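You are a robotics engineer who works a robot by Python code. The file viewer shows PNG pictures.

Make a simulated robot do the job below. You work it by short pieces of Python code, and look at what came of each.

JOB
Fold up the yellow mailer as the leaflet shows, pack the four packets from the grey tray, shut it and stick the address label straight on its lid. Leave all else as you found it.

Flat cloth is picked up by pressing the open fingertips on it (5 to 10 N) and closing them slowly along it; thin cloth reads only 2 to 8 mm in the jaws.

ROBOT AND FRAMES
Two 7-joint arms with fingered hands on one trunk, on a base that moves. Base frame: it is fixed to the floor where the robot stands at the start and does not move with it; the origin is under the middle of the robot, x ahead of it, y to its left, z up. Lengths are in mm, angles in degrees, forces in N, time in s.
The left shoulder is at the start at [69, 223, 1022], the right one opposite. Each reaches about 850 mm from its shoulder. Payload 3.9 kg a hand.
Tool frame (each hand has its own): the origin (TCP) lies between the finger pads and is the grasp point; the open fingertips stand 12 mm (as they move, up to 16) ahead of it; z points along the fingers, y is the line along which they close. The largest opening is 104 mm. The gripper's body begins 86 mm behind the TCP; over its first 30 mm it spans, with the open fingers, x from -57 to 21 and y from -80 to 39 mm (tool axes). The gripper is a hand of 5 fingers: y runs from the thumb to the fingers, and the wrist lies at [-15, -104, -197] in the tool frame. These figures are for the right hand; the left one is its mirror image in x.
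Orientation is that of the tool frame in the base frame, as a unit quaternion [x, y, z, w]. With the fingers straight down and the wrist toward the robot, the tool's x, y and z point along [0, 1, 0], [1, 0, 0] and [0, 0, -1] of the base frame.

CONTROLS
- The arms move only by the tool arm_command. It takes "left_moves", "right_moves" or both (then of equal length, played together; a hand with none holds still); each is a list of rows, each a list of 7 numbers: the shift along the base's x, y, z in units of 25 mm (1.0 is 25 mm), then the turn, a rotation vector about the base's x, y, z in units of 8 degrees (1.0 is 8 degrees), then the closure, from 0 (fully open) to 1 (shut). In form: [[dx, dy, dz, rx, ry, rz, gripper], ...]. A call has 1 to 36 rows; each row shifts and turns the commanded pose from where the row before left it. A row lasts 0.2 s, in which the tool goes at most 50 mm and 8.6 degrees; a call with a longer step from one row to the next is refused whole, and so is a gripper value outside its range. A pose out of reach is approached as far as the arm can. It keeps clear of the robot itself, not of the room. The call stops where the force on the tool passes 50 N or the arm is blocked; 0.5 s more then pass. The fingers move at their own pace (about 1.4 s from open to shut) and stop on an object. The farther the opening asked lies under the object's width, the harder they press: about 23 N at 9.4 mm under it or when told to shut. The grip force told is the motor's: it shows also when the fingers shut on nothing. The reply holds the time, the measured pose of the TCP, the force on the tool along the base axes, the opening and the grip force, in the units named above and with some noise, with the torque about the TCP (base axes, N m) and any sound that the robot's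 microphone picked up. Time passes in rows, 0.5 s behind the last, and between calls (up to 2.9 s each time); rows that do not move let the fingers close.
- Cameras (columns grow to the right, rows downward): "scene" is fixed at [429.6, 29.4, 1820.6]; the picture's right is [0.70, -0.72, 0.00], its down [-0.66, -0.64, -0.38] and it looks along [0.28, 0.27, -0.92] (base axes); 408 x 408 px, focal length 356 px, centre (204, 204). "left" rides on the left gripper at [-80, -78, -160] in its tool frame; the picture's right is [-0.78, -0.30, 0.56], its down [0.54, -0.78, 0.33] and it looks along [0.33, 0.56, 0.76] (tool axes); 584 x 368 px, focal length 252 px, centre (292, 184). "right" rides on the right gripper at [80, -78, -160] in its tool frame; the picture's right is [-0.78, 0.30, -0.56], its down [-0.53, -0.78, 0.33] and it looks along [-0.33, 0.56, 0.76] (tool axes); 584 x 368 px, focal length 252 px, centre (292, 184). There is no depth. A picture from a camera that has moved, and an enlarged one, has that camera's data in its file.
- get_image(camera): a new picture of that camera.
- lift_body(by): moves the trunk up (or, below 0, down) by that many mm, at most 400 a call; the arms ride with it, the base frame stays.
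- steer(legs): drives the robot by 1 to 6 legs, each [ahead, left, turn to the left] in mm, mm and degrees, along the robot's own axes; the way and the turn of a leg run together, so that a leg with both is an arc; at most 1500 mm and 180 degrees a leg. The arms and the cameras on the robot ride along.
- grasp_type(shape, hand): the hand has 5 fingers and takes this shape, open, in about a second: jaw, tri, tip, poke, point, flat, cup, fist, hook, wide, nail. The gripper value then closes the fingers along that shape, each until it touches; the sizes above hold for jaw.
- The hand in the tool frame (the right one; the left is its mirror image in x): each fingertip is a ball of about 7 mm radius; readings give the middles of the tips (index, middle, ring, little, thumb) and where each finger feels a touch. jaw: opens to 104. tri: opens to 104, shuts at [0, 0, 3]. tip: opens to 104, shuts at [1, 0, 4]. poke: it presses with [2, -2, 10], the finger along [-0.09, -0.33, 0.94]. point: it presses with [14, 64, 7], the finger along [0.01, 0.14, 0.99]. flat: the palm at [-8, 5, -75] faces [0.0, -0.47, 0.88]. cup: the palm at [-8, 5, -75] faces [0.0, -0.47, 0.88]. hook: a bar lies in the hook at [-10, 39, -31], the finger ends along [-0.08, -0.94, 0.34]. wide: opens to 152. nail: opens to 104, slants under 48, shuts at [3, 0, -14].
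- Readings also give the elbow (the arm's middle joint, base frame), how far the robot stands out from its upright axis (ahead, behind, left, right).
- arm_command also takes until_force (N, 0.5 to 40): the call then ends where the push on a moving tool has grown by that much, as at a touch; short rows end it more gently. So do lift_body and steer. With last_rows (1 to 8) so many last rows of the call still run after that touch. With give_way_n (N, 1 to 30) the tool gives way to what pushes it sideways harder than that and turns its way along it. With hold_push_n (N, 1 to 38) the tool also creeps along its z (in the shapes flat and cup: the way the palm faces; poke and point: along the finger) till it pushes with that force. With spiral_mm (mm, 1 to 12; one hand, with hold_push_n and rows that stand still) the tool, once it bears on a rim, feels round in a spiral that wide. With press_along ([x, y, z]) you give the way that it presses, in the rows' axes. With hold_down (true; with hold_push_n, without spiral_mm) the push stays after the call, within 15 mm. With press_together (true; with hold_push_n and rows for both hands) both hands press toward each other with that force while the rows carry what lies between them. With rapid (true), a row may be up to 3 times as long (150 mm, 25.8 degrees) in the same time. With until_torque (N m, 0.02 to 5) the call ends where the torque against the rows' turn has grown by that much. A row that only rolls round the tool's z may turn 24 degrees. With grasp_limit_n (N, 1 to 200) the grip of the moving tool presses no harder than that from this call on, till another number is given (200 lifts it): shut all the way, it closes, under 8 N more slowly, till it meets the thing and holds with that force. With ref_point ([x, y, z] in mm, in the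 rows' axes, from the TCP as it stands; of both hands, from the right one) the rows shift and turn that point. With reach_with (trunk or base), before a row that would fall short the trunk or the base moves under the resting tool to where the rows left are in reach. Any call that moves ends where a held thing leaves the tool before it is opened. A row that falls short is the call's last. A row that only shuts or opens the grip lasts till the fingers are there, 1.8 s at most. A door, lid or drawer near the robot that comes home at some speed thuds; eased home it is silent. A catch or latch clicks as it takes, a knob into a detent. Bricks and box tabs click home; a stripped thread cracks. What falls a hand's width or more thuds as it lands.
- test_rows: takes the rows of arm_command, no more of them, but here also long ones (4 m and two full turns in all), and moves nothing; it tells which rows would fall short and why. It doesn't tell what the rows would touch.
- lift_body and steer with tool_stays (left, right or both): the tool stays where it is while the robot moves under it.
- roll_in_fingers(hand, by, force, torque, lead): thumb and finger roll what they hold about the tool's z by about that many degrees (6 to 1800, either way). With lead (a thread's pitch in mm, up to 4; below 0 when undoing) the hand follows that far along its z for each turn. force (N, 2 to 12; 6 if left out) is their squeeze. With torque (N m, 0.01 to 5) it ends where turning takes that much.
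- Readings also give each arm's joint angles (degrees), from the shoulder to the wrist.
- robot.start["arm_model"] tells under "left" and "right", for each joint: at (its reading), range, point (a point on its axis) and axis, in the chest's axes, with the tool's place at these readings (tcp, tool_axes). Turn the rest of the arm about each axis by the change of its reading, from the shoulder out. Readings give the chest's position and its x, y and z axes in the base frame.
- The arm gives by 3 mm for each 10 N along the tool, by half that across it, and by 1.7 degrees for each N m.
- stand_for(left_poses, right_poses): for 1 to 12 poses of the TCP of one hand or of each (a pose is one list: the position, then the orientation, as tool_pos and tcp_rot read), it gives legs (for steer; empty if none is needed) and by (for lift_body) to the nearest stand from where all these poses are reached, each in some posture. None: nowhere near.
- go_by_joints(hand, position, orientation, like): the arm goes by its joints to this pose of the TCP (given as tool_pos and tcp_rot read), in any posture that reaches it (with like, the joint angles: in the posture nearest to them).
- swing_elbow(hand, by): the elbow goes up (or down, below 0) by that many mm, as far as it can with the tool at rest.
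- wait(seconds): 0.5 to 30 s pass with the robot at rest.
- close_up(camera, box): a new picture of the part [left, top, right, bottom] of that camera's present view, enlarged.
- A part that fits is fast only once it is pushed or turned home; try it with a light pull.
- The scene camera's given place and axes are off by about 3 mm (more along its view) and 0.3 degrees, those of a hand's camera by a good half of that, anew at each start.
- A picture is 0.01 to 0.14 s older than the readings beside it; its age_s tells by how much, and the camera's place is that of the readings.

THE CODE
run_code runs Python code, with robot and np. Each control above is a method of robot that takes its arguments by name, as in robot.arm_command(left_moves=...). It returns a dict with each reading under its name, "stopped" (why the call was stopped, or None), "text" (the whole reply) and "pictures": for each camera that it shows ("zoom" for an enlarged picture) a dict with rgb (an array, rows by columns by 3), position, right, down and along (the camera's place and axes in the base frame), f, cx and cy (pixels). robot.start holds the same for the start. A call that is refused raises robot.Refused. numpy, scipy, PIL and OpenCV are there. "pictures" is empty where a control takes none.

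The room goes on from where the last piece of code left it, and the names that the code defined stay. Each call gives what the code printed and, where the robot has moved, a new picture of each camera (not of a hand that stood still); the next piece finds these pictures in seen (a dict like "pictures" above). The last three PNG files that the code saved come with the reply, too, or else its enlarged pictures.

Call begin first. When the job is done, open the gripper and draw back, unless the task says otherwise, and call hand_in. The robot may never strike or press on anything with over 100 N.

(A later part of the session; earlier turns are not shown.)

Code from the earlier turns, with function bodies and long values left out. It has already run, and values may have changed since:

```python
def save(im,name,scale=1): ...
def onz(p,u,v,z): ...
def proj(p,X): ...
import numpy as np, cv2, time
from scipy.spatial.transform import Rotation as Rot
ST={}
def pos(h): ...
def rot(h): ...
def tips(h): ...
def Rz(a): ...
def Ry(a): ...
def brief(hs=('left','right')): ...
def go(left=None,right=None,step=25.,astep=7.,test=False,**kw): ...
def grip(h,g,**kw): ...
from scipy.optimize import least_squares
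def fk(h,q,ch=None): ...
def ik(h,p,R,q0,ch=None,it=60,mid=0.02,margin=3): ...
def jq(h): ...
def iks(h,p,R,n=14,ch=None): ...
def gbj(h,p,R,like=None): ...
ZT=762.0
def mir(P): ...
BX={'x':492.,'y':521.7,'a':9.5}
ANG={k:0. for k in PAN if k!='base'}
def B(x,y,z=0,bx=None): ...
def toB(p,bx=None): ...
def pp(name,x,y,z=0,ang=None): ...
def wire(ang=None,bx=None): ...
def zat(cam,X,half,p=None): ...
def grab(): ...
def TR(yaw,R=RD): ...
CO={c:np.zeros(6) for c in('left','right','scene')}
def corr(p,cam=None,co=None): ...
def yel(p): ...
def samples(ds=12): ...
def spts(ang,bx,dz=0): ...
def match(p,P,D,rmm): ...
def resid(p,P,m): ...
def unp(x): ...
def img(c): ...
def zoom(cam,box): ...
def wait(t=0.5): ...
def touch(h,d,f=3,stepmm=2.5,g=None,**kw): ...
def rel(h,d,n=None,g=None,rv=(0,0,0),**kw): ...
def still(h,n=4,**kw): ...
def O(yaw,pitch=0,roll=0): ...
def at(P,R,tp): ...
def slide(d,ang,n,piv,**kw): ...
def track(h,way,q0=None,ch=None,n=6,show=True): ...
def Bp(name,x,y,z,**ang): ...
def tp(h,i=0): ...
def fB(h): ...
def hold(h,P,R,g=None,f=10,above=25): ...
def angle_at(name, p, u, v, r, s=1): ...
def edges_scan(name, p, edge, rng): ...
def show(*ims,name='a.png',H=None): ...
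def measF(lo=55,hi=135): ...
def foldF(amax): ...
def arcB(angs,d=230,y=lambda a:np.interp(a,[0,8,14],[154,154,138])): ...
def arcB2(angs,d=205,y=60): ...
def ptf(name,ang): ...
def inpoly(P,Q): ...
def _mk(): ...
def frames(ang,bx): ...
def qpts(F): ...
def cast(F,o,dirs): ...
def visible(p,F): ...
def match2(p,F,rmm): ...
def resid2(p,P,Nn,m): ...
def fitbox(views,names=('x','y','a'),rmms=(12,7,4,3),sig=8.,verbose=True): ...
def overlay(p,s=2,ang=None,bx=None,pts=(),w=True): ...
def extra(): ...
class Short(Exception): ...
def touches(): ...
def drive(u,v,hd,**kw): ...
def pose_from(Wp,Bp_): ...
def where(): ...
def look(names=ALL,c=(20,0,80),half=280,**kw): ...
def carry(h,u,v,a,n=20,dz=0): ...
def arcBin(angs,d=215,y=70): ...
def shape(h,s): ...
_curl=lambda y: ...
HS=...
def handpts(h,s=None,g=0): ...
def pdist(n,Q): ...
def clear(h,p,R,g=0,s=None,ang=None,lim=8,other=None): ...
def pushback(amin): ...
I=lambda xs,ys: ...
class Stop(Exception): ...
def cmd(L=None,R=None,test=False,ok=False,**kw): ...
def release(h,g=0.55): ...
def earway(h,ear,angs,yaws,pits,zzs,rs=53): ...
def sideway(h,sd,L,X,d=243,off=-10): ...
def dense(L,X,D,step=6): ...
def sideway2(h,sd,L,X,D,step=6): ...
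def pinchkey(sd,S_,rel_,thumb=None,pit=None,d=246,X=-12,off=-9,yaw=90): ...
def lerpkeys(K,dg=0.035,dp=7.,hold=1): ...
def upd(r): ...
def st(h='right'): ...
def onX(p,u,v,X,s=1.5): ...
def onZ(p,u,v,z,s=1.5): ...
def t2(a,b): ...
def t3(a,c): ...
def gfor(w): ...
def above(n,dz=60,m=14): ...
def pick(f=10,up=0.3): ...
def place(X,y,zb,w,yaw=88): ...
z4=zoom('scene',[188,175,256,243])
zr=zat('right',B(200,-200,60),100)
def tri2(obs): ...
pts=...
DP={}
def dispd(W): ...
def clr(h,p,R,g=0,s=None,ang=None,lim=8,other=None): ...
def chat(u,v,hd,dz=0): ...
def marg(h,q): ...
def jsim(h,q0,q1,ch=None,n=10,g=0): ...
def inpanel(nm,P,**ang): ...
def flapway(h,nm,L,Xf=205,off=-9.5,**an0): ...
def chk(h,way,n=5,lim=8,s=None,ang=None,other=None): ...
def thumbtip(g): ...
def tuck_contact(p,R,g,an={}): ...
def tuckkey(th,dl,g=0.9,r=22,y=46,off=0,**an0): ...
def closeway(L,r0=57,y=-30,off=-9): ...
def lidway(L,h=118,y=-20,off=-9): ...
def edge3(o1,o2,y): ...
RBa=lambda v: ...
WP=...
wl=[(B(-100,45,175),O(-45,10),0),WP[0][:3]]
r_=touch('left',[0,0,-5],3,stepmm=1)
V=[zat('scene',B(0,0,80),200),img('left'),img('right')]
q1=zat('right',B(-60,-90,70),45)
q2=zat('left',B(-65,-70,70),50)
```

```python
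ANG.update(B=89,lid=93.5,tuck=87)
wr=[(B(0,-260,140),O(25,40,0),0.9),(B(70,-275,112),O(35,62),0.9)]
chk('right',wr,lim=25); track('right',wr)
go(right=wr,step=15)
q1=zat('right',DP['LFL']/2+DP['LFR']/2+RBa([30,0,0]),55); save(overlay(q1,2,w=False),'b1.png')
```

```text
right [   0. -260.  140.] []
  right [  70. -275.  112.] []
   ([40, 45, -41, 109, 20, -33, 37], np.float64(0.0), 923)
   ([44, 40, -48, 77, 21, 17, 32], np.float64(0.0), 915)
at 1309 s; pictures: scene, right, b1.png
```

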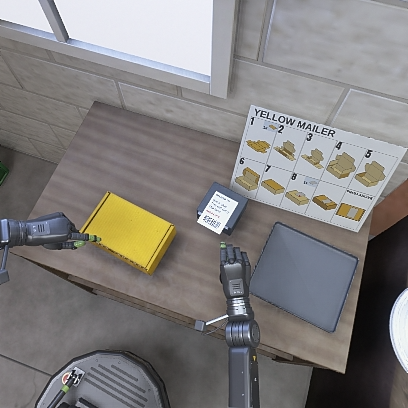

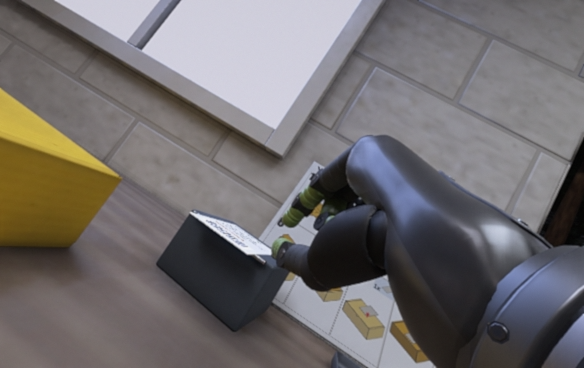

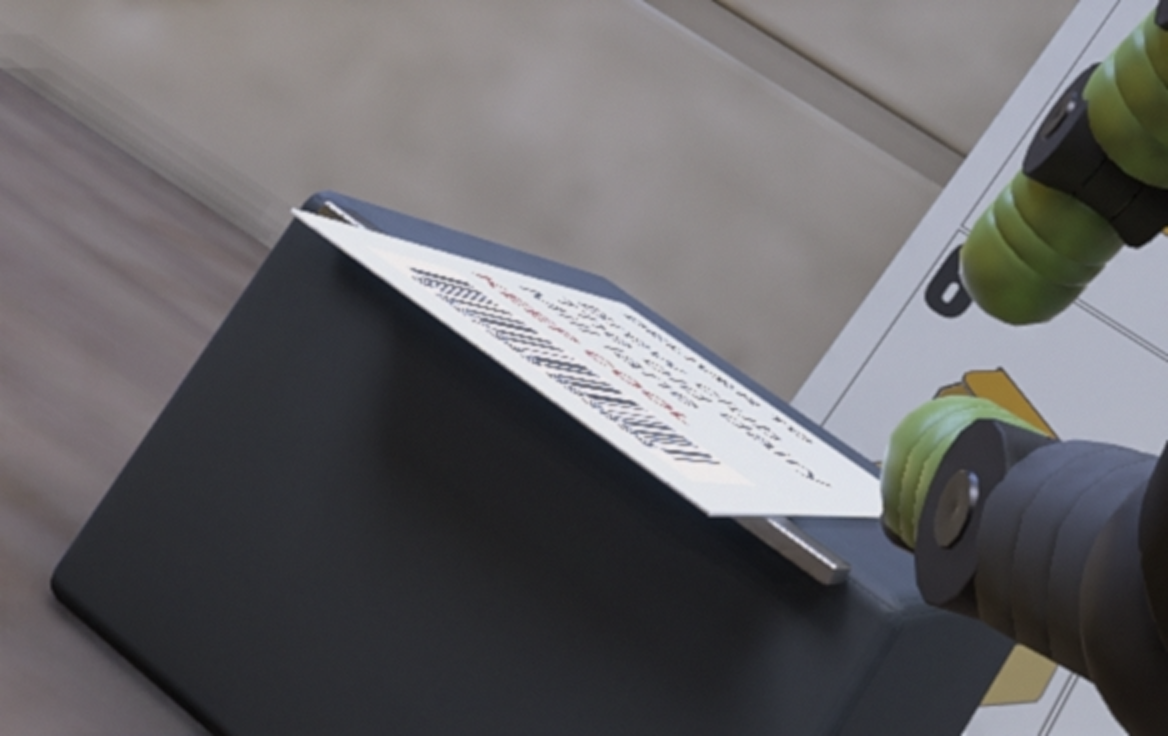

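```python
for k,uv in (('LFL',(291,210)),('LFR',(710,515))):
    a_,b_=pts[k]; X,e=tri2([(z4,a_[0]/2,a_[1]/2),(zr,b_[0]/2,b_[1]/2),(q1,uv[0]/2,uv[1]/2)]); X2,e2=tri2([(zr,b_[0]/2,b_[1]/2),(q1,uv[0]/2,uv[1]/2)]); print(k,X.round(1),e,X2.round(1),e2); DP[k]=X
Hm=cv2.getPerspectiveTransform(np.float32([(1391,233),(1594,293),(1537,390),(1339,330)]),np.float32([(76,118),(76,-118),(-76,-118),(-76,118)]))
Lq=cv2.perspectiveTransform(np.float32([[(1470,271),(1535,291),(1496,364),(1429,344)]]),Hm)[0]; print('leaflet label corners (X,y)',Lq.round(1).tolist(),Lq.mean(0))
def SUP(az,tilt=0):
    # palm up: tool z along azimuth az (base frame), tilted down by tilt; thumb on top
    return Rz(az)*Ry(tilt)*Rot.from_matrix(np.array([[0,-1,0],[0,0,-1],[1,0,0.]]).T)
LF=(DP['LFL']+DP['LFR'])/2; LB=(DP['LBL']+DP['LBR'])/2; LA=np.degrees(np.arctan2(*(LB-LF)[[1,0]])); print(LF,LB,LA)
PK=(LF+Rz(LA).apply([9,0,0.5]),SUP(LA))
PL=(B(-48,-25,102),SUP(BX['a'],17))
for (u,v,hd) in [(-370,-330,-9),(-380,-400,-9),(-400,-380,0)]:
    ch=chat(u,v,hd); print(u,v,hd)
    for nm,P in (('pick',PK),('place',PL)):
        for q in iks('right',P[0],P[1],n=8,ch=ch): print('  ',nm,q.round(),round(marg('right',q)),toB(fk('right',q,ch)[2][3]).round())
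print(clr('right',*PK,0.7,s='jaw',lim=25)); print(clr('right',*PL,1,s='jaw',lim=10))
```

```text
LFL [672.1 287.3 837.1] [0.2, 0.4, 0.6] [671.8 287.1 837.2] [0.5, 0.5]
LFR [690.7 213.4 837.1] [0.3, 0.5, 0.8] [690.6 213.6 837.1] [0.6, 0.6]
leaflet label corners (X,y) [[56.70000076293945, 17.200000762939453], [55.70000076293945, -58.79999923706055], [-57.5, -61.79999923706055], [-57.900001525878906, 17.5]] [ -0.8 -21.5]
[681.4 250.3 837.1] [792.5 277.2 837.4] 13.58918902481568
-370 -330 -9
   pick [  69.   29.  -84.   92.   14.  -67. -100.] 48 [-225. -446.  219.]
   place [  90.    3. -102.  104.   47.  -89.  -75.] 26 [-165. -305.  316.]
   place [  95.    2. -107.  104. -129.   84.  109.] 25 [-163. -298.  344.]
-380 -400 -9
   pick [ 70.  18. -85.  86.  13. -71. -98.] 41 [-203. -459.  214.]
   pick [ 31. -13. -20.  86. 156.  66.  25.] 8 [-334. -297.   72.]
   place [  88.   -8. -100.   90.   47.  -89.  -77.] 15 [-172. -308.  306.]
   place [  96.  -10. -107.   90. -125.   83.  109.] 13 [-172. -298.  347.]
-400 -380 0
   pick [ 68.  31. -82.  91.  14. -72. -97.] 43 [-198. -460.  217.]
   pick [  78.   31.  -96.   91. -161.   69.   93.] 3 [-181. -458.  260.]
   pick [ 30.  -8.  -9.  91. 157.  67.  20.] 7 [-338. -277.   63.]
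   place [ 119.  -10. -131.   97. -108.   59.  124.] 13 [-195. -233.  465.]
   place [  96.    3. -107.   97. -126.   84.  111.] 26 [-155. -295.  348.]
   place [  89.    4. -100.   97.   48.  -90.  -73.] 25 [-156. -304.  313.]
 DISP/middle3:9
F/middle2:3 lid/middle2:8 tuck/middle2:8 F/middle1:8 F/middle3:9 F/ring2:9
at 1309 s; pictures: none, as the robot has not moved
```

```python
go(left=[(B(-60,170,190),O(-60,10),0)],right=[(B(10,-290,220),O(15,40),0.9)],step=20)
shape('right','tri'); shape('left','tip')
HS['tri0']=HS['jaw0'];HS['tri1']=HS['jaw1']
drive(-372,-330,-9,tool_stays='both'); brief()
PP0=(PK[0]+Rz(LA).apply([-70,-10,110]),SUP(LA,10))
qb,e,a_=ik('right',*PP0,[69,29,-84,92,14,-67,-100]); print(qb,e,a_)
jsim('right',jq('right'),qb)
```

```text
robot at [-366.5 -327.2] -7.8
left p [409.3 569.6 950.8] F [0.1 0.1 0.2] T [-0.01, 0.01, -0.03] w 98.1 gf 0.2 J [ 60  64 -42 106 102 -66 -29]
right p [605.6 146.  981.8] F [-0.4  0.3  0.8] T [0.01, 0.02, 0.0] w 97.1 gf 0.0 J [ 33  53 -24 128  22 -52  42]
[ 90.6  37.8 -89.7 112.6  43.1 -81.6 -97.9] 1.1368683772161603e-13 1.843395907340135e-14
0.0 [  11. -289.  220.] elb [-373. -560.  179.] 
0.1 [  15. -274.  205.] elb [-353. -553.  183.] 
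0.2 [  18. -260.  192.] elb [-333. -545.  190.] 
0.3 [  21. -248.  183.] elb [-313. -537.  200.] 
0.4 [  24. -238.  177.] elb [-294. -530.  211.] 
0.5 [  28. -229.  174.] elb [-276. -522.  226.] 
0.6 [  32. -222.  174.] elb [-260. -514.  242.] 
0.7 [  36. -217.  175.] elb [-245. -506.  261.] 
0.8 [  42. -214.  177.] elb [-233. -499.  282.] 
0.9 [  47. -214.  181.] elb [-222. -491.  305.] 
1.0 [  53. -217.  186.] elb [-214. -483.  329.]
at 1317 s; pictures: scene, right, left
```

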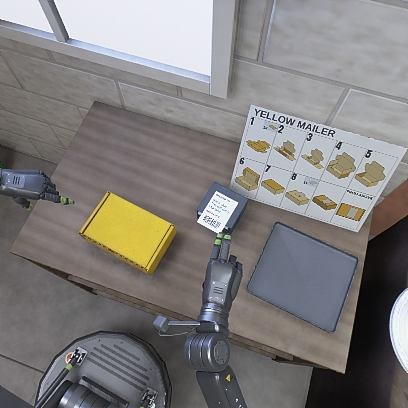

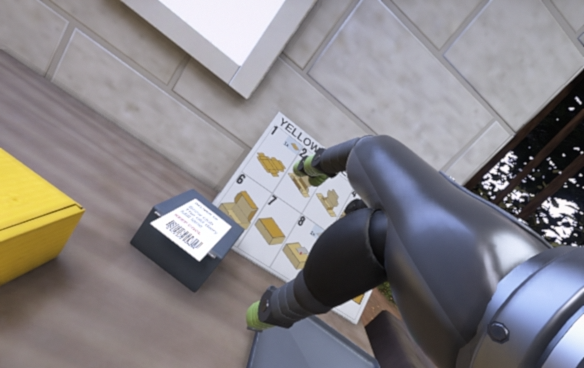

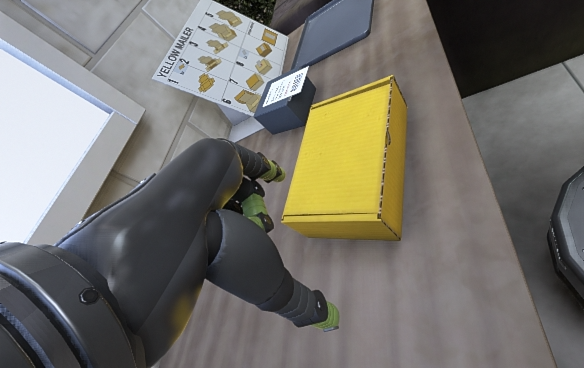

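```python
grip('right',0.7); gbj('right',*PP0,like=qb); print(ST['right_fingertips'])
wr=[(PK[0]+Rz(LA).apply([-55,0,10]),PK[1],0.7),(PK[0]+Rz(LA).apply([-28,0,0]),PK[1],0.7)]
chk('right',wr,lim=20); track('right',wr)
go(right=wr,step=12); brief(['right'])
q1=zat('right',LF+Rz(LA).apply([25,0,0]),75); save(overlay(q1,2,w=False,pts=[DP[k] for k in('LFL','LFR','LBL','LBR')]),'b1.png')
```

```text
right p [625.1 227.5 946.1] F [ 0.4 -0.2  0.6] T [-0.02, 0.01, -0.02] w 31.8 gf 0.2 J [ 90  38 -89 113  43 -82 -98]
[[8.9, 22.0, 4.1], [-9.1, 23.5, 3.6], [-25.2, -6.5, -56.0], [-35.9, -9.2, -62.9], [0.2, -23.5, 2.8]]
  right [  68. -207.   86.] []
  right [  95. -208.   76.] [' DISP/middle3:20', ' DISP/middle3:17', ' DISP/index3:15']
   ([68, 34, -86, 106, 12, -76, -95], np.float64(0.0), 984)
   ([65, 32, -82, 99, 12, -71, -99], np.float64(0.0), 972)
right p [662.5 242.9 838.1] F [-1.   0.1  0.2] T [-0.01, 0.0, -0.01] w 31.8 gf 0.1 J [ 76  34 -96 100  16 -69 -89]
at 1328 s; pictures: scene, right, b1.png
```

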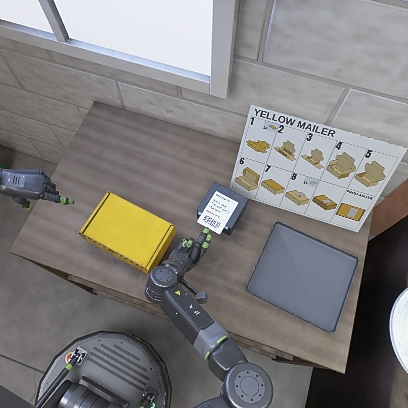

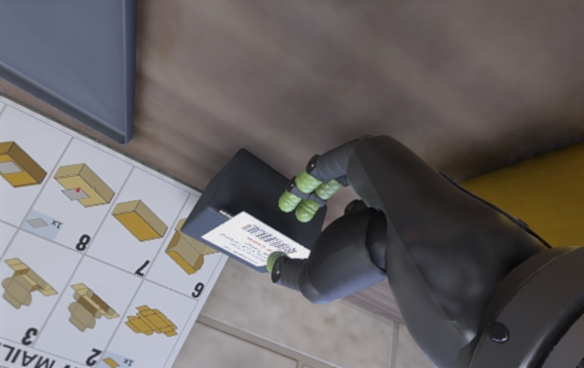

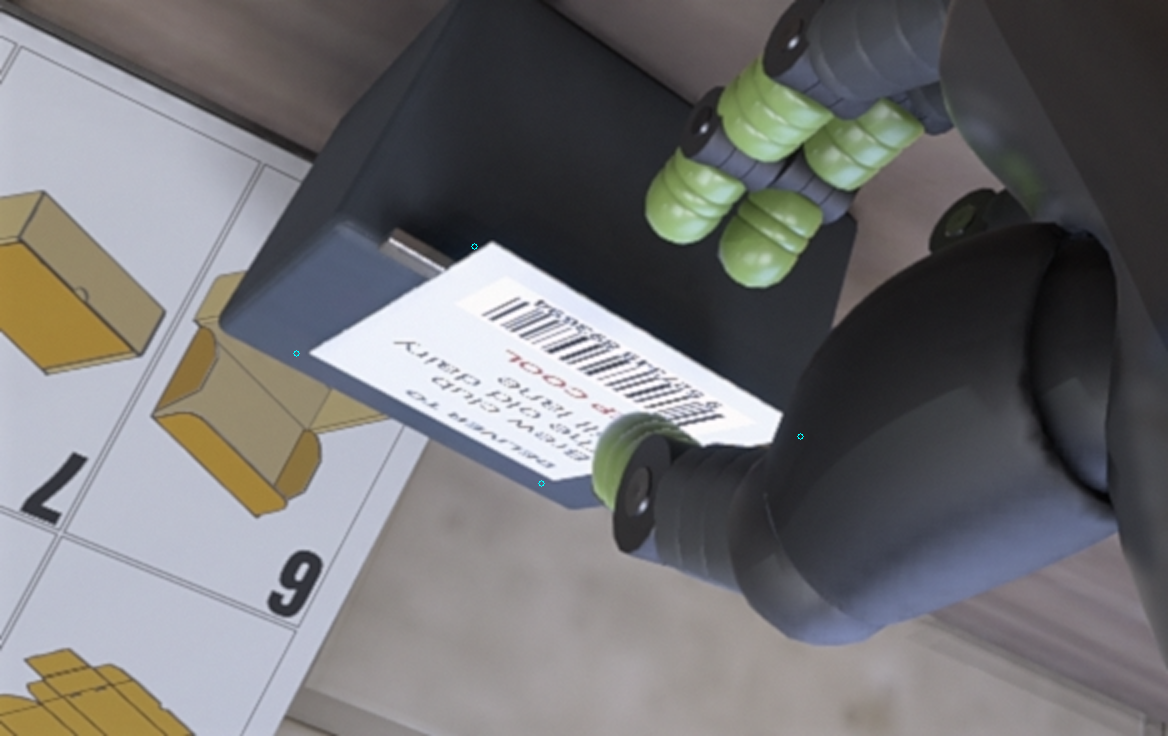

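```python
obs={'LFR':(492,241),'LBR':(309,354),'LBL':(556,480)}
for k,uv in obs.items(): print(k,(Rz(-LA).apply(onz(q1,uv[0]/2,uv[1]/2,837.2)-DP[k])).round(1))
for k in('LBL','LBR'): DP[k][2]=837.2
def f_(x): return np.concatenate([proj(q1,DP[k]+Rz(LA).apply(x))*2-np.array(uv) for k,uv in obs.items()])
s_=least_squares(f_,np.zeros(3)); print(s_.x,s_.fun.round(1))
print(CO['right'])
raw=q1['raw']; print(np.c_[rot('right').inv().apply(raw['position']-pos('right'))].T)
zs=zat('scene',LF,70); save(overlay(zs,2,w=False,pts=[DP[k] for k in('LFL','LFR','LBL','LBR')]+list(tips('right')[[0,1,4]])),'b1.png')
```

```text
LFR [-5.8  0.8  0.1]
LBR [-6.2  1.7  0.3]
LBL [-7.1  0.5 -0.8]
[-3.6  1.7 -0.9] [ 1.4  1.  -1.2 -1.4 -0.9 -0.1]
[-0.1 -0.2 -0.2 -1.3  0.   4.6]
[[  80.4  -78.4 -160. ]]
at 1328 s; pictures: b1.png
```

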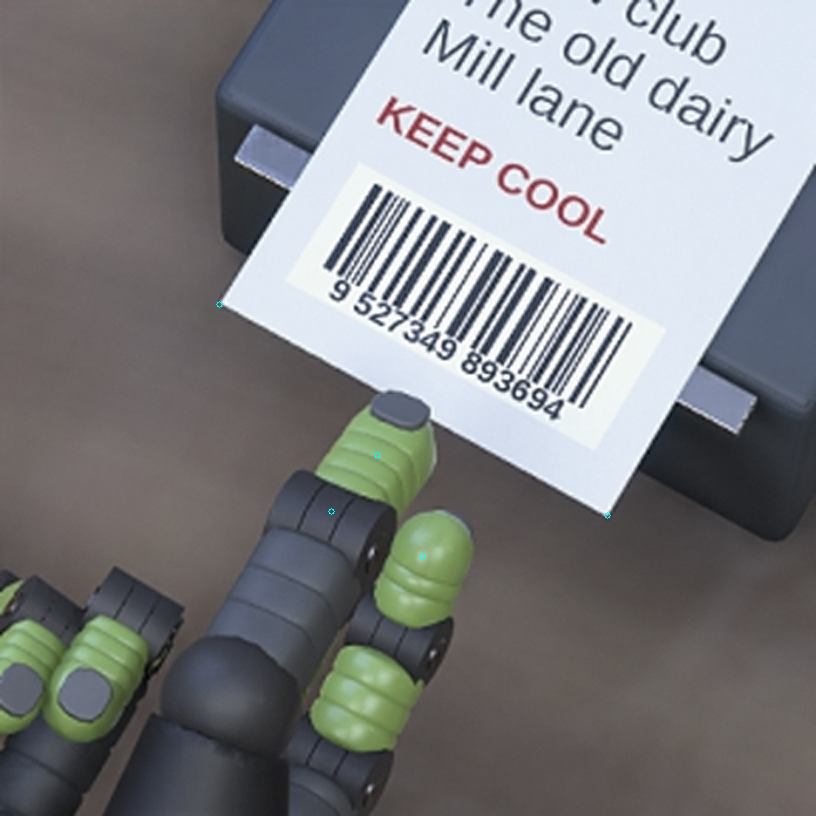

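```python
PK=(LF+Rz(LA).apply([9-3.5,1.5,-0.3]),SUP(LA))
r_=go(right=[(PK[0],PK[1],0.75)],step=4,until_force=3); print(r_['stopped']); brief(['right'])
grip('right',0.9); 
q1=zat('right',LF+Rz(LA).apply([10,0,0]),45); save(overlay(q1,1.6,w=False),'b1.png'); print(ST['right_fingertips'],ST['right_gripper_width'])
```

```text
None
right p [685.5 254.4 838.4] F [ 0.4  0.1 -0.4] T [0.0, -0.03, 0.01] w 25.8 gf 0.1 J [ 77  31 -96  94  18 -65 -91]
[[8.1, 8.5, 2.7], [-9.8, 8.6, 2.8], [-25.5, -7.3, -56.9], [-36.2, -8.2, -63.4], [2.0, -7.1, 0.8]] 11.3
at 1331 s; pictures: scene, right, b1.png
```

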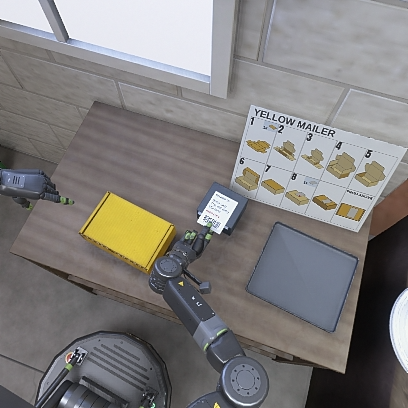

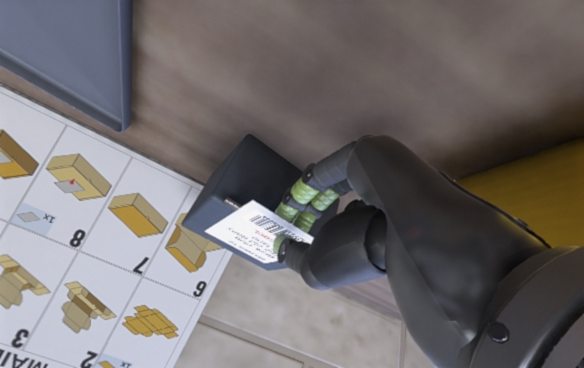

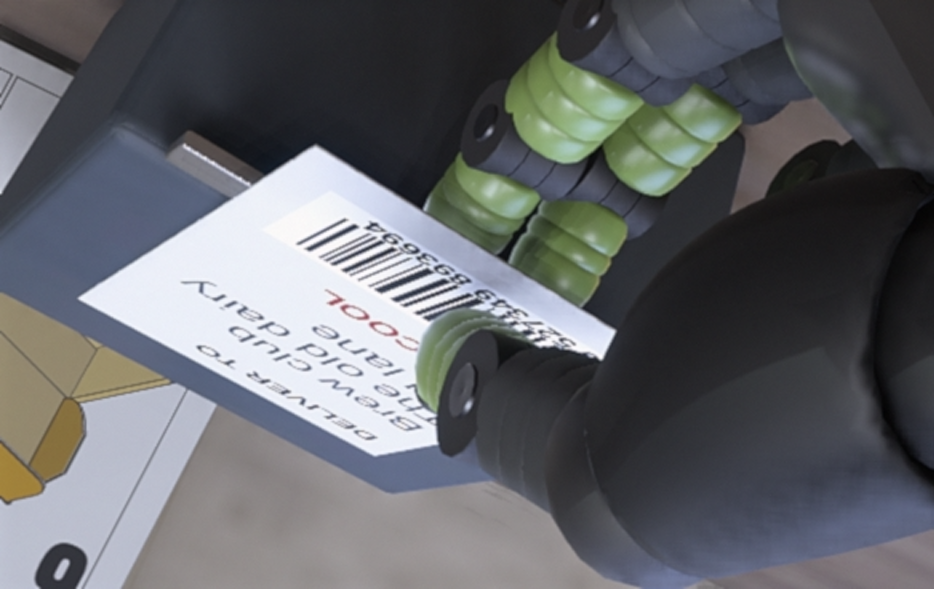

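```python
grip('right',1.0,grasp_limit_n=10); still('right',4); brief(['right']); print(ST['right_fingertips'],ST.get('right_touch'))
q1=zat('right',LF+Rz(LA).apply([25,0,0]),60); save(overlay(q1,1.6,w=False),'b1.png')
```

```text
right p [685.3 254.3 838.2] F [ 0.3  0.7 -0.4] T [0.0, -0.03, 0.05] w 1.0 gf 10.4 J [ 77  31 -96  94  18 -65 -91]
[[7.9, 5.7, 3.0], [-8.4, 4.9, 3.1], [-25.2, -5.6, -63.3], [-36.7, -6.4, -70.2], [0.0, -4.8, 1.7]] [[7.7, 0.5, 3.4], [-8.3, 0.2, 3.3], None, None, [-0.5, 0.1, 2.3]]
at 1333 s; pictures: scene, right, b1.png
```

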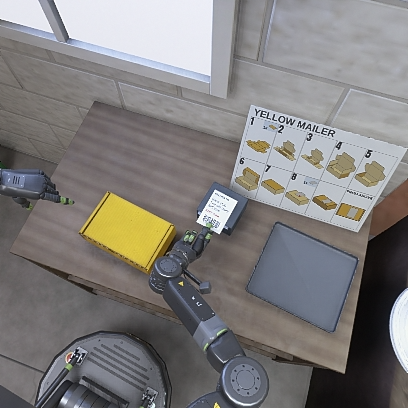

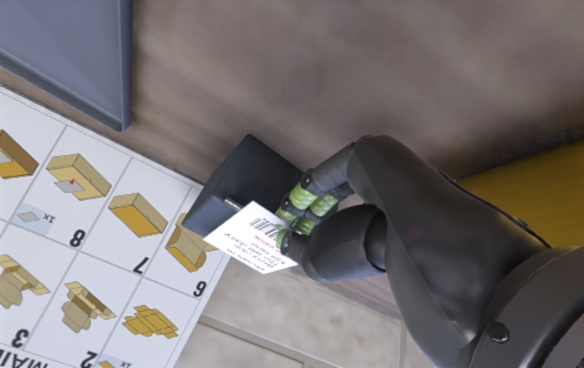

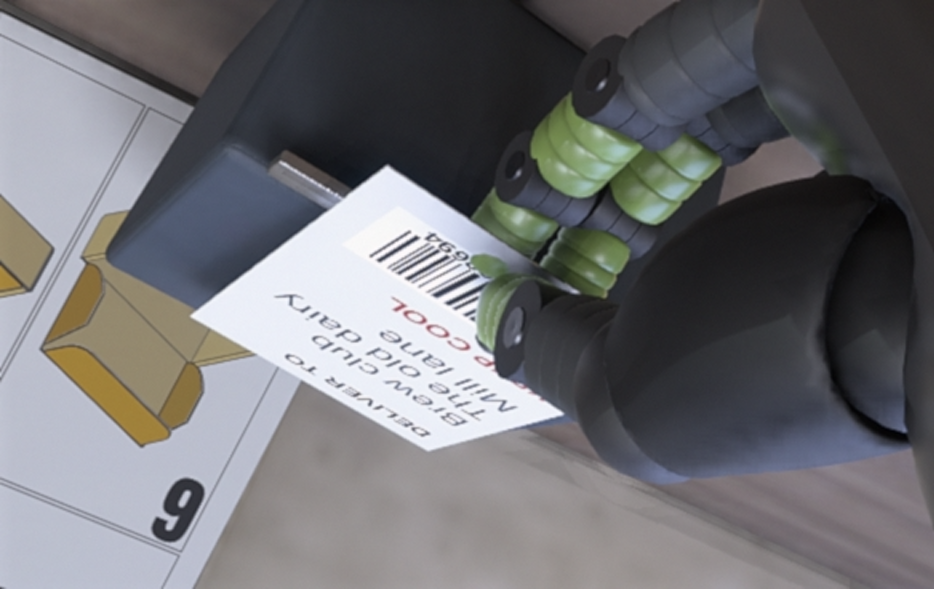

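```python
r_=go(right=[(pos('right')+Rz(LA).apply([-8,0,14]),None,1.0)],step=3,until_force=4,grasp_limit_n=7); print(r_['stopped']); brief(['right'])
go(right=[(pos('right')+Rz(LA).apply([-45,0,45]),None,1.0)],step=8); brief(['right']); print(ST['right_fingertips'],ST.get('right_touch'))
c=pos('right')+rot('right').apply([0,-8,50])
q1=zat('right',c,60); zs=zat('scene',c,85); save(overlay(q1,1.6,w=False),'b1.png'); save(overlay(zs,2,w=False),'b2.png')
```

```text
None
right p [679.2 253.1 851.4] F [ 0.8  0.5 -0.2] T [0.0, -0.02, -0.02] w 0.0 gf 7.1 J [ 78  32 -95  97  18 -68 -91]
right p [632.9 243.  896.9] F [0.4 0.6 0.2] T [-0.02, 0.01, -0.02] w 0.0 gf 6.7 J [ 82  36 -95 111  22 -77 -90]
[[8.2, 6.4, 2.4], [-8.6, 5.9, 3.4], [-24.9, -5.1, -66.3], [-37.5, -4.9, -71.2], [-0.2, -6.4, 2.9]] [[7.6, 1.1, 3.2], [-8.6, -0.2, 2.6], None, None, [-0.1, 0.3, 2.6]]
at 1336 s; pictures: scene, right, b1.png, b2.png
```

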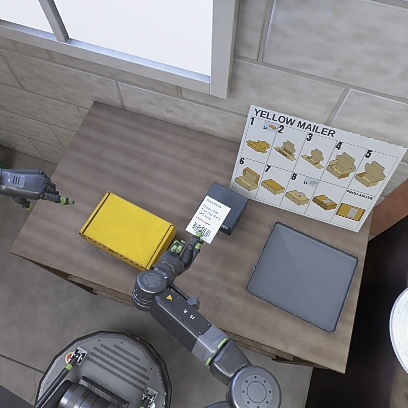

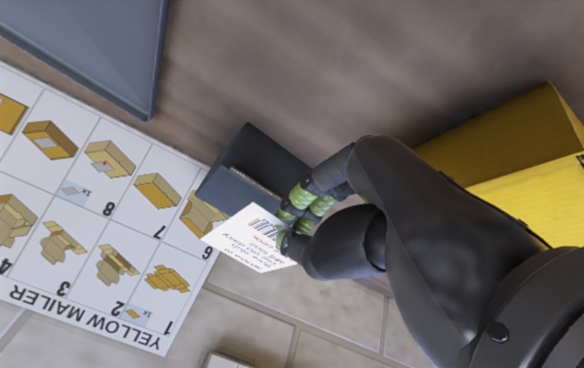

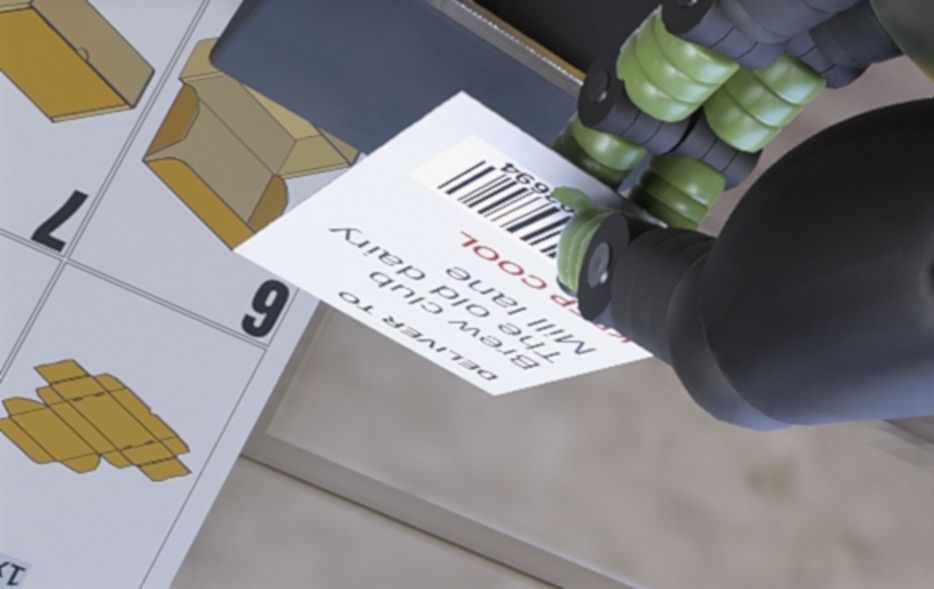

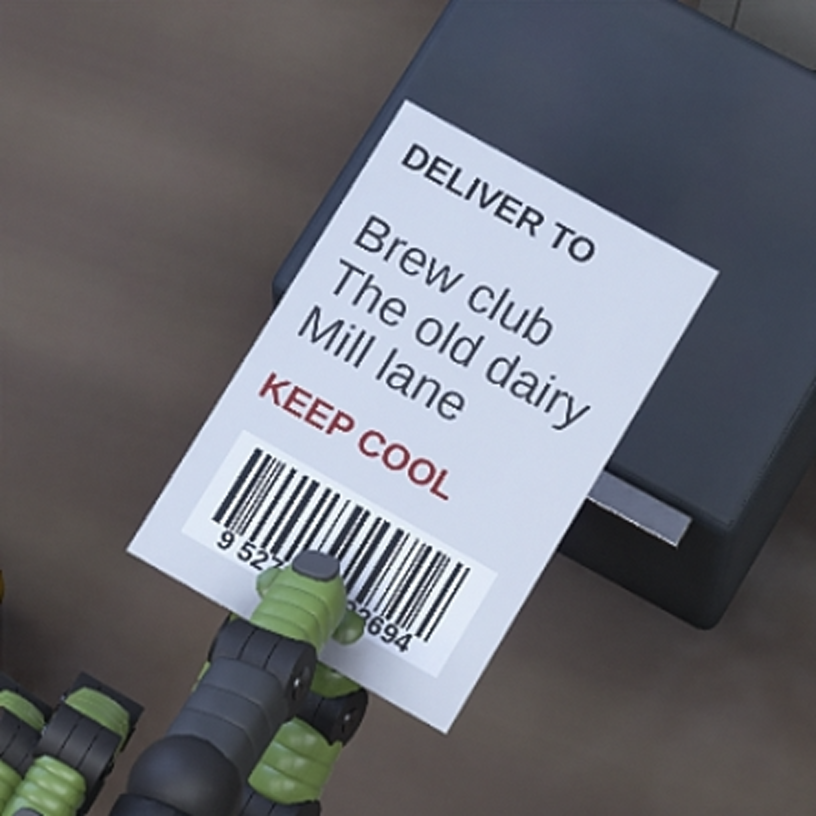

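```python
LC_={'FL':np.array([-57,38,0.]),'FR':np.array([-57,-38,0.]),'BL':np.array([57,38,0.]),'BR':np.array([57,-38,0.])}
def fitlabel(views,c0,R0):
    def f(x):
        R=Rot.from_rotvec(x[3:],degrees=True)*R0; return np.concatenate([(proj(p,c0+x[:3]+R.apply(LC_[k]))-np.array(uv)/s_)*((c0-p['position'])@p['along'])/p['f'] for p,s_,ob in views for k,uv in ob.items()])
    s=least_squares(f,np.zeros(6)); R=Rot.from_rotvec(s.x[3:],degrees=True)*R0; print('res',s.fun.round(1)); return c0+s.x[:3],R
oh={'FR':(463,92),'BR':(234,251),'BL':(496,395)}; os_={'BL':(406,100),'BR':(719,271),'FR':(446,734),'FL':(127,550)}
for vs in ([(q1,1.6,oh),(zs,2,os_)],[(q1,1.6,oh)]):
    c_,R_=fitlabel(vs,c,Rz(LA)*Ry(-12)); ct=rot('right').inv().apply(c_-pos('right')); print(ct.round(1),(SUP(0)*rot('right').inv()*R_).as_euler('ZYX',degrees=True).round(1),R_.as_euler('ZYX',degrees=True).round(1))
c_,R_=fitlabel([(q1,1.6,oh),(zs,2,os_)],c,Rz(LA)*Ry(-12))
LT=(rot('right').inv().apply(c_-pos('right')),rot('right').inv()*R_)
def lidpt(X,y): return Bp('lid',147+(75.2-X),y,-1.5)
print(toB(lidpt(57,0)),toB(lidpt(-57,0)))
def placepose(tilt,dz=0,Xc=2,yc=-21):
    Rl=Rz(BX['a'])*Ry(tilt); far=lidpt(Xc+57,yc)+[0,0,dz]; cl=far-Rl.apply([57,0,0]); R=Rl*LT[1].inv(); return (cl-R.apply(LT[0]),R,1.0)
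for t in (6,8,10,12,14): P=placepose(t); print(t,toB(P[0]).round(1),clr('right',*P,s='tip',lim=8))
RP=O(-90,0); PIN=(at(lidpt(52,-21)+[0,0,7.5],RP,[0,0,3]),RP,0.6)
print(clr('left',*PIN,other=placepose(11),lim=30))
track('right',[placepose(5,50),placepose(11)]); track('left',[(PIN[0]+[0,0,60],RP),PIN]);
```

```text
res [-2.2 -1.5 -1.8 -0.8 -1.9 -1.1 -1.5 -0.3 -1.9 -0.4 -1.8 -0.9 -1.4 -0.5]
[ 0.1 -2.6 52.2] [-0.6 -4.4  1.1] [13.3 -4.5  1.2]
res [ 0.  0.  0. -0. -0. -0.]
[-1.6 -3.6 50. ] [-0.4 -4.1  1.4] [13.5 -4.1  1.5]
res [-2.2 -1.5 -1.8 -0.8 -1.9 -1.1 -1.5 -0.3 -1.9 -0.4 -1.8 -0.9 -1.4 -0.5]
[57.   0.  73.2] [-56.9  -0.   68.2]
6 [-49.5 -21.4  86.1] F/index2:-5 lid/index2:-2 tuck/index2:-2 lid/index3:0 F/middle2:2 F/index1:3
8 [-48.9 -21.4  89.9] F/index2:-1 lid/index2:3 tuck/index2:3 F/middle2:3 F/middle1:4 F/index1:4
10 [-48.3 -21.4  93.6] F/index2:3 F/middle1:4 F/middle2:4 F/index1:7 lid/index2:7 tuck/index2:7
12 [-47.5 -21.4  97.4] F/middle1:5 F/middle2:5 F/index2:7
14 [-46.6 -21.4 101.1] F/middle1:7 F/middle2:7
lid/index3:0 lid/thumb3:0 lid/index2:13 B/thumb3:15 B/index3:16 lid/thumb2:19
   ([90, 4, -101, 108, 40, -95, -73], np.float64(0.0), 1081)
   ([88, 4, -102, 104, 44, -90, -74], np.float64(0.0), 1068)
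   ([80, 17, -59, 59, 94, -83, -55], np.float64(0.0), 1039)
   ([74, 16, -58, 57, 90, -79, -59], np.float64(0.0), 1006)
at 1336 s; pictures: none, as the robot has not moved
```

```python
P1=placepose(3,70); P2=placepose(10,20)
wr=[(pos('right')+RBa([-40,40,30]),None,1.0),P1,P2]
chk('right',wr,s='tip',lim=12)
wl=[(PIN[0]+RBa([0,70,90]),O(-80,5),0.6)]
chk('left',wl,lim=20,other=P2)
go(left=wl,right=wr,step=10,astep=3); brief()
zs=zat('scene',B(0,0,75),150); ql=zat('left',B(0,-20,85),100)
save(overlay(zs,2.4,w=False),'b1.png'); save(overlay(ql,2,w=False),'b2.png')
```

```text
right [  26. -163.  165.] []
  right [-50. -21. 150.] []
  right [-48. -21. 114.] []
  left [ 52.  49. 173.] []
left p [552.2 482.1 936.3] F [-0.3 -0.9  0.5] T [0.01, 0.01, 0.0] w 41.5 gf 0.1 J [ 77  28 -52  69  95 -81 -48]
right p [475.1 385.4 873.7] F [ 0.1 -0.2 -0.6] T [-0.03, 0.01, -0.02] w 0.0 gf 7.0 J [  78    6  -90  106   35 -100  -84]
at 1342 s; pictures: scene, right, left, b1.png, b2.png
```

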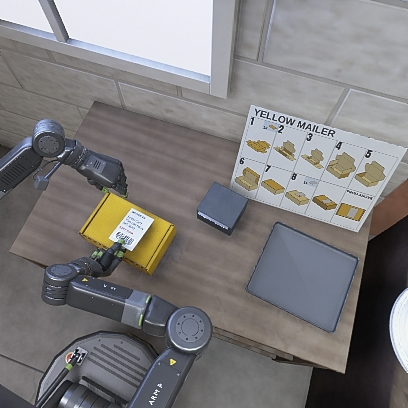

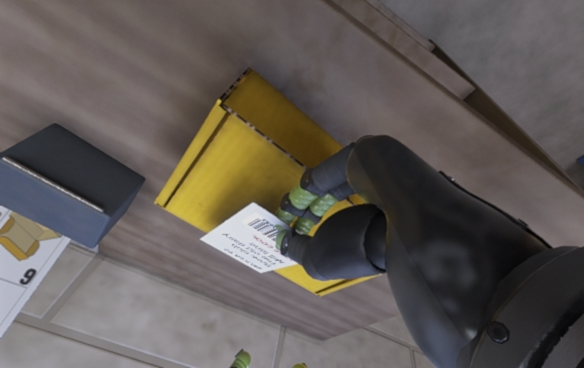

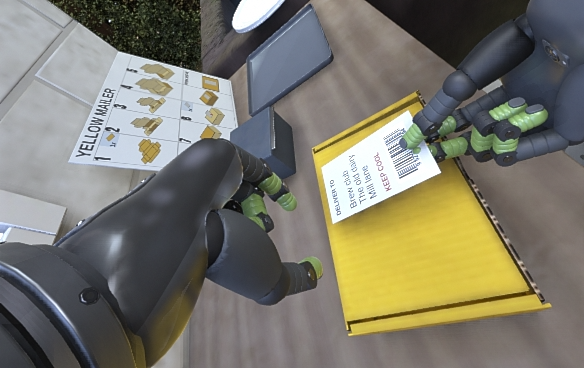

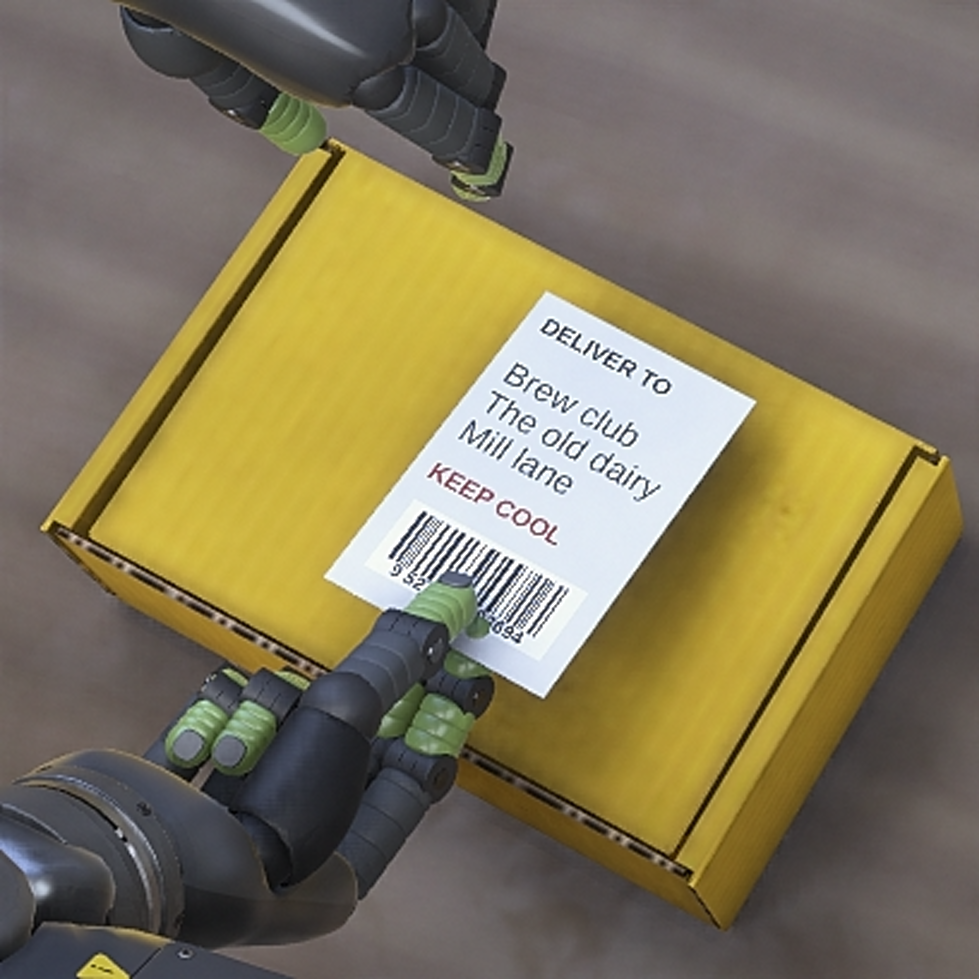

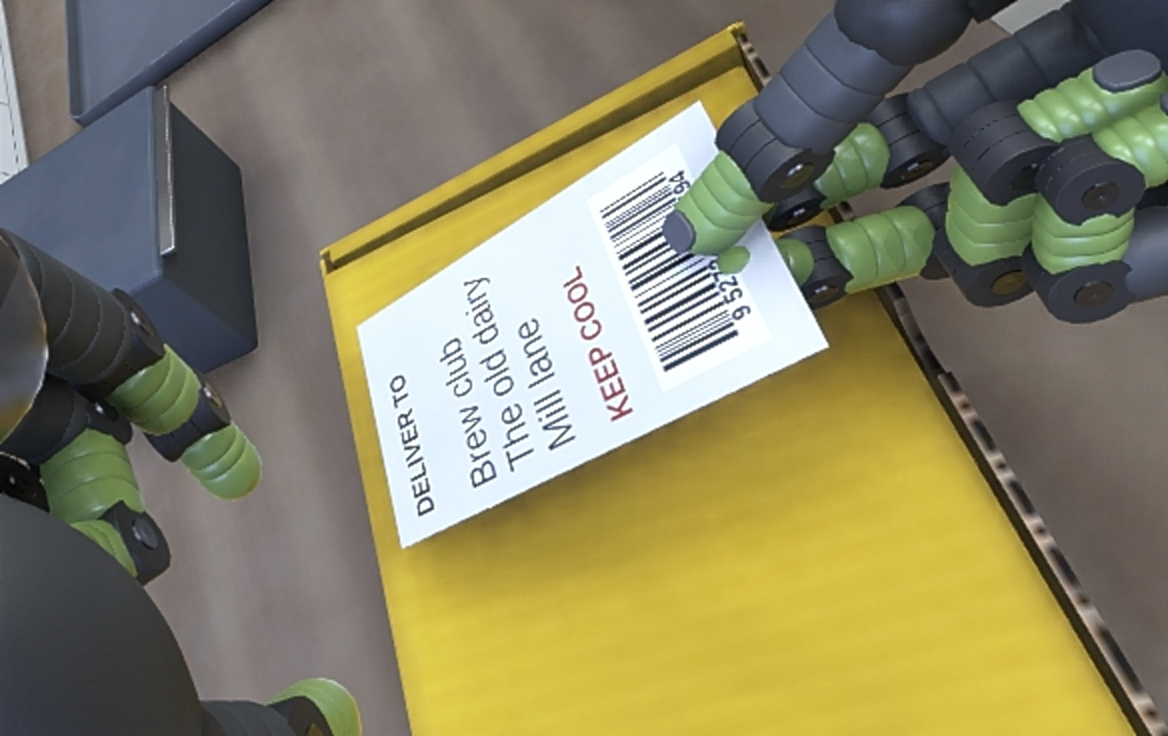

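```python
os_={'BL':(547,292),'BR':(756,402),'FR':(544,698),'FL':(324,579)}; ol={'BL':(402,548),'BR':(357,328),'FR':(700,100),'FL':(829,346)}
c0=pos('right')+rot('right').apply(LT[0]); R0=rot('right')*LT[1]; print('expected',toB(c0).round(1),(Rz(-BX['a'])*R0).as_euler('ZYX',degrees=True).round(1))
for vs in ([(zs,2.4,os_),(ql,2,ol)],[(ql,2,ol)]):
    c_,R_=fitlabel(vs,c0,R0); print(toB(c_).round(1),(Rz(-BX['a'])*R_).as_euler('ZYX',degrees=True).round(1))
c_,R_=fitlabel([(zs,2.4,os_),(ql,2,ol)],c0,R0)
for nm,uv,z_ in (('BL',(343,152),74),('BR',(915,450),74),('FR',(675,862),67.5),('FL',(88,535),67.5)): print(nm,onZ(zs,*uv,z_,2.4).round(1))
print('left cam back edge',onZ(ql,327,275,74,2).round(1),onZ(ql,410,735,74,2).round(1),'side edge',onZ(ql,745,66,67.5,2).round(1))
print('lid BR tri',toB(tri2([(zs,915/2.4,450/2.4),(ql,327/2,275/2)])[0]).round(1))
```

```text
expected [  4.1 -22.9 101.2] [-0.5 10.  -0.2]
res [-0.3 -0.2 -0.2 -0.6  0.  -0.3  0.5 -0.4  0.8 -0.7  0.5 -0.7  0.1  0.6 -0.1 -0.2]
[  3.  -24.  101.9] [-0.3 10.2 -0.2]
res [ 0.   0.2  0.  -0.2  0.   0.1 -0.  -0.1]
[  3.  -22.1 104.7] [-0.3 10.7  0.3]
res [-0.3 -0.2 -0.2 -0.6  0.  -0.3  0.5 -0.4  0.8 -0.7  0.5 -0.7  0.1  0.6 -0.1 -0.2]
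BL [ 73.9 104.2  74. ]
BR [  72.6 -109.    74. ]
FR [ -71.4 -109.4   67.5]
FL [-69.8 104.1  67.5]
left cam back edge [  74.7 -103.7   74. ] [77.  58.1 74. ] side edge [ -70.3 -104.8   67.5]
lid BR tri [  75.2 -107.5   69.5]
at 1342 s; pictures: none, as the robot has not moved
```

```python
r_=touch('right',[0,0,-19.5],2,stepmm=2); print(r_['stopped']); st('right'); print(ST.get('right_touch'))
PIN=(at(lidpt(52,-23)+[0,0,7.5],RP,[0,0,3]),RP,0.6)
go(left=[(PIN[0]+[0,0,45],RP,0.6),(PIN[0]+[0,0,12],RP,0.6)],step=12); st('left')
zs=zat('scene',B(0,0,75),150); ql=zat('left',B(0,-20,80),75)
save(overlay(zs,2,w=False),'b1.png'); save(overlay(ql,2,w=False,pts=[np.r_[t[:2],ZT+74] for t in tips('left')[[0,4]]]),'b2.png')
```

```text
stopped in row 8 (right hand): the force on the tool changed by as much as was asked; the commanded pose now lies on the row's line, as far along as the tool got
F [-0.3  0.1  1. ] w 0.0 gf 7.1 tips [[-46.5, -30.4, 95.9], [-45.2, -13.0, 97.4], [-110.6, 3.5, 123.5], [-43.1, -21.1, 107.9]]
[[10.2, 0.9, 2.6], [-7.3, -0.6, 3.3], None, None, [0.2, -1.5, 3.2]]
F [-0.6  0.4 -0.3] w 41.5 gf 0.2 tips [[51.2, -50.2, 91.3], [59.9, -18.9, 141.9], [75.7, -15.9, 151.1], [51.4, 5.6, 92.0]]
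at 1347 s; pictures: scene, right, left, b1.png, b2.png
```

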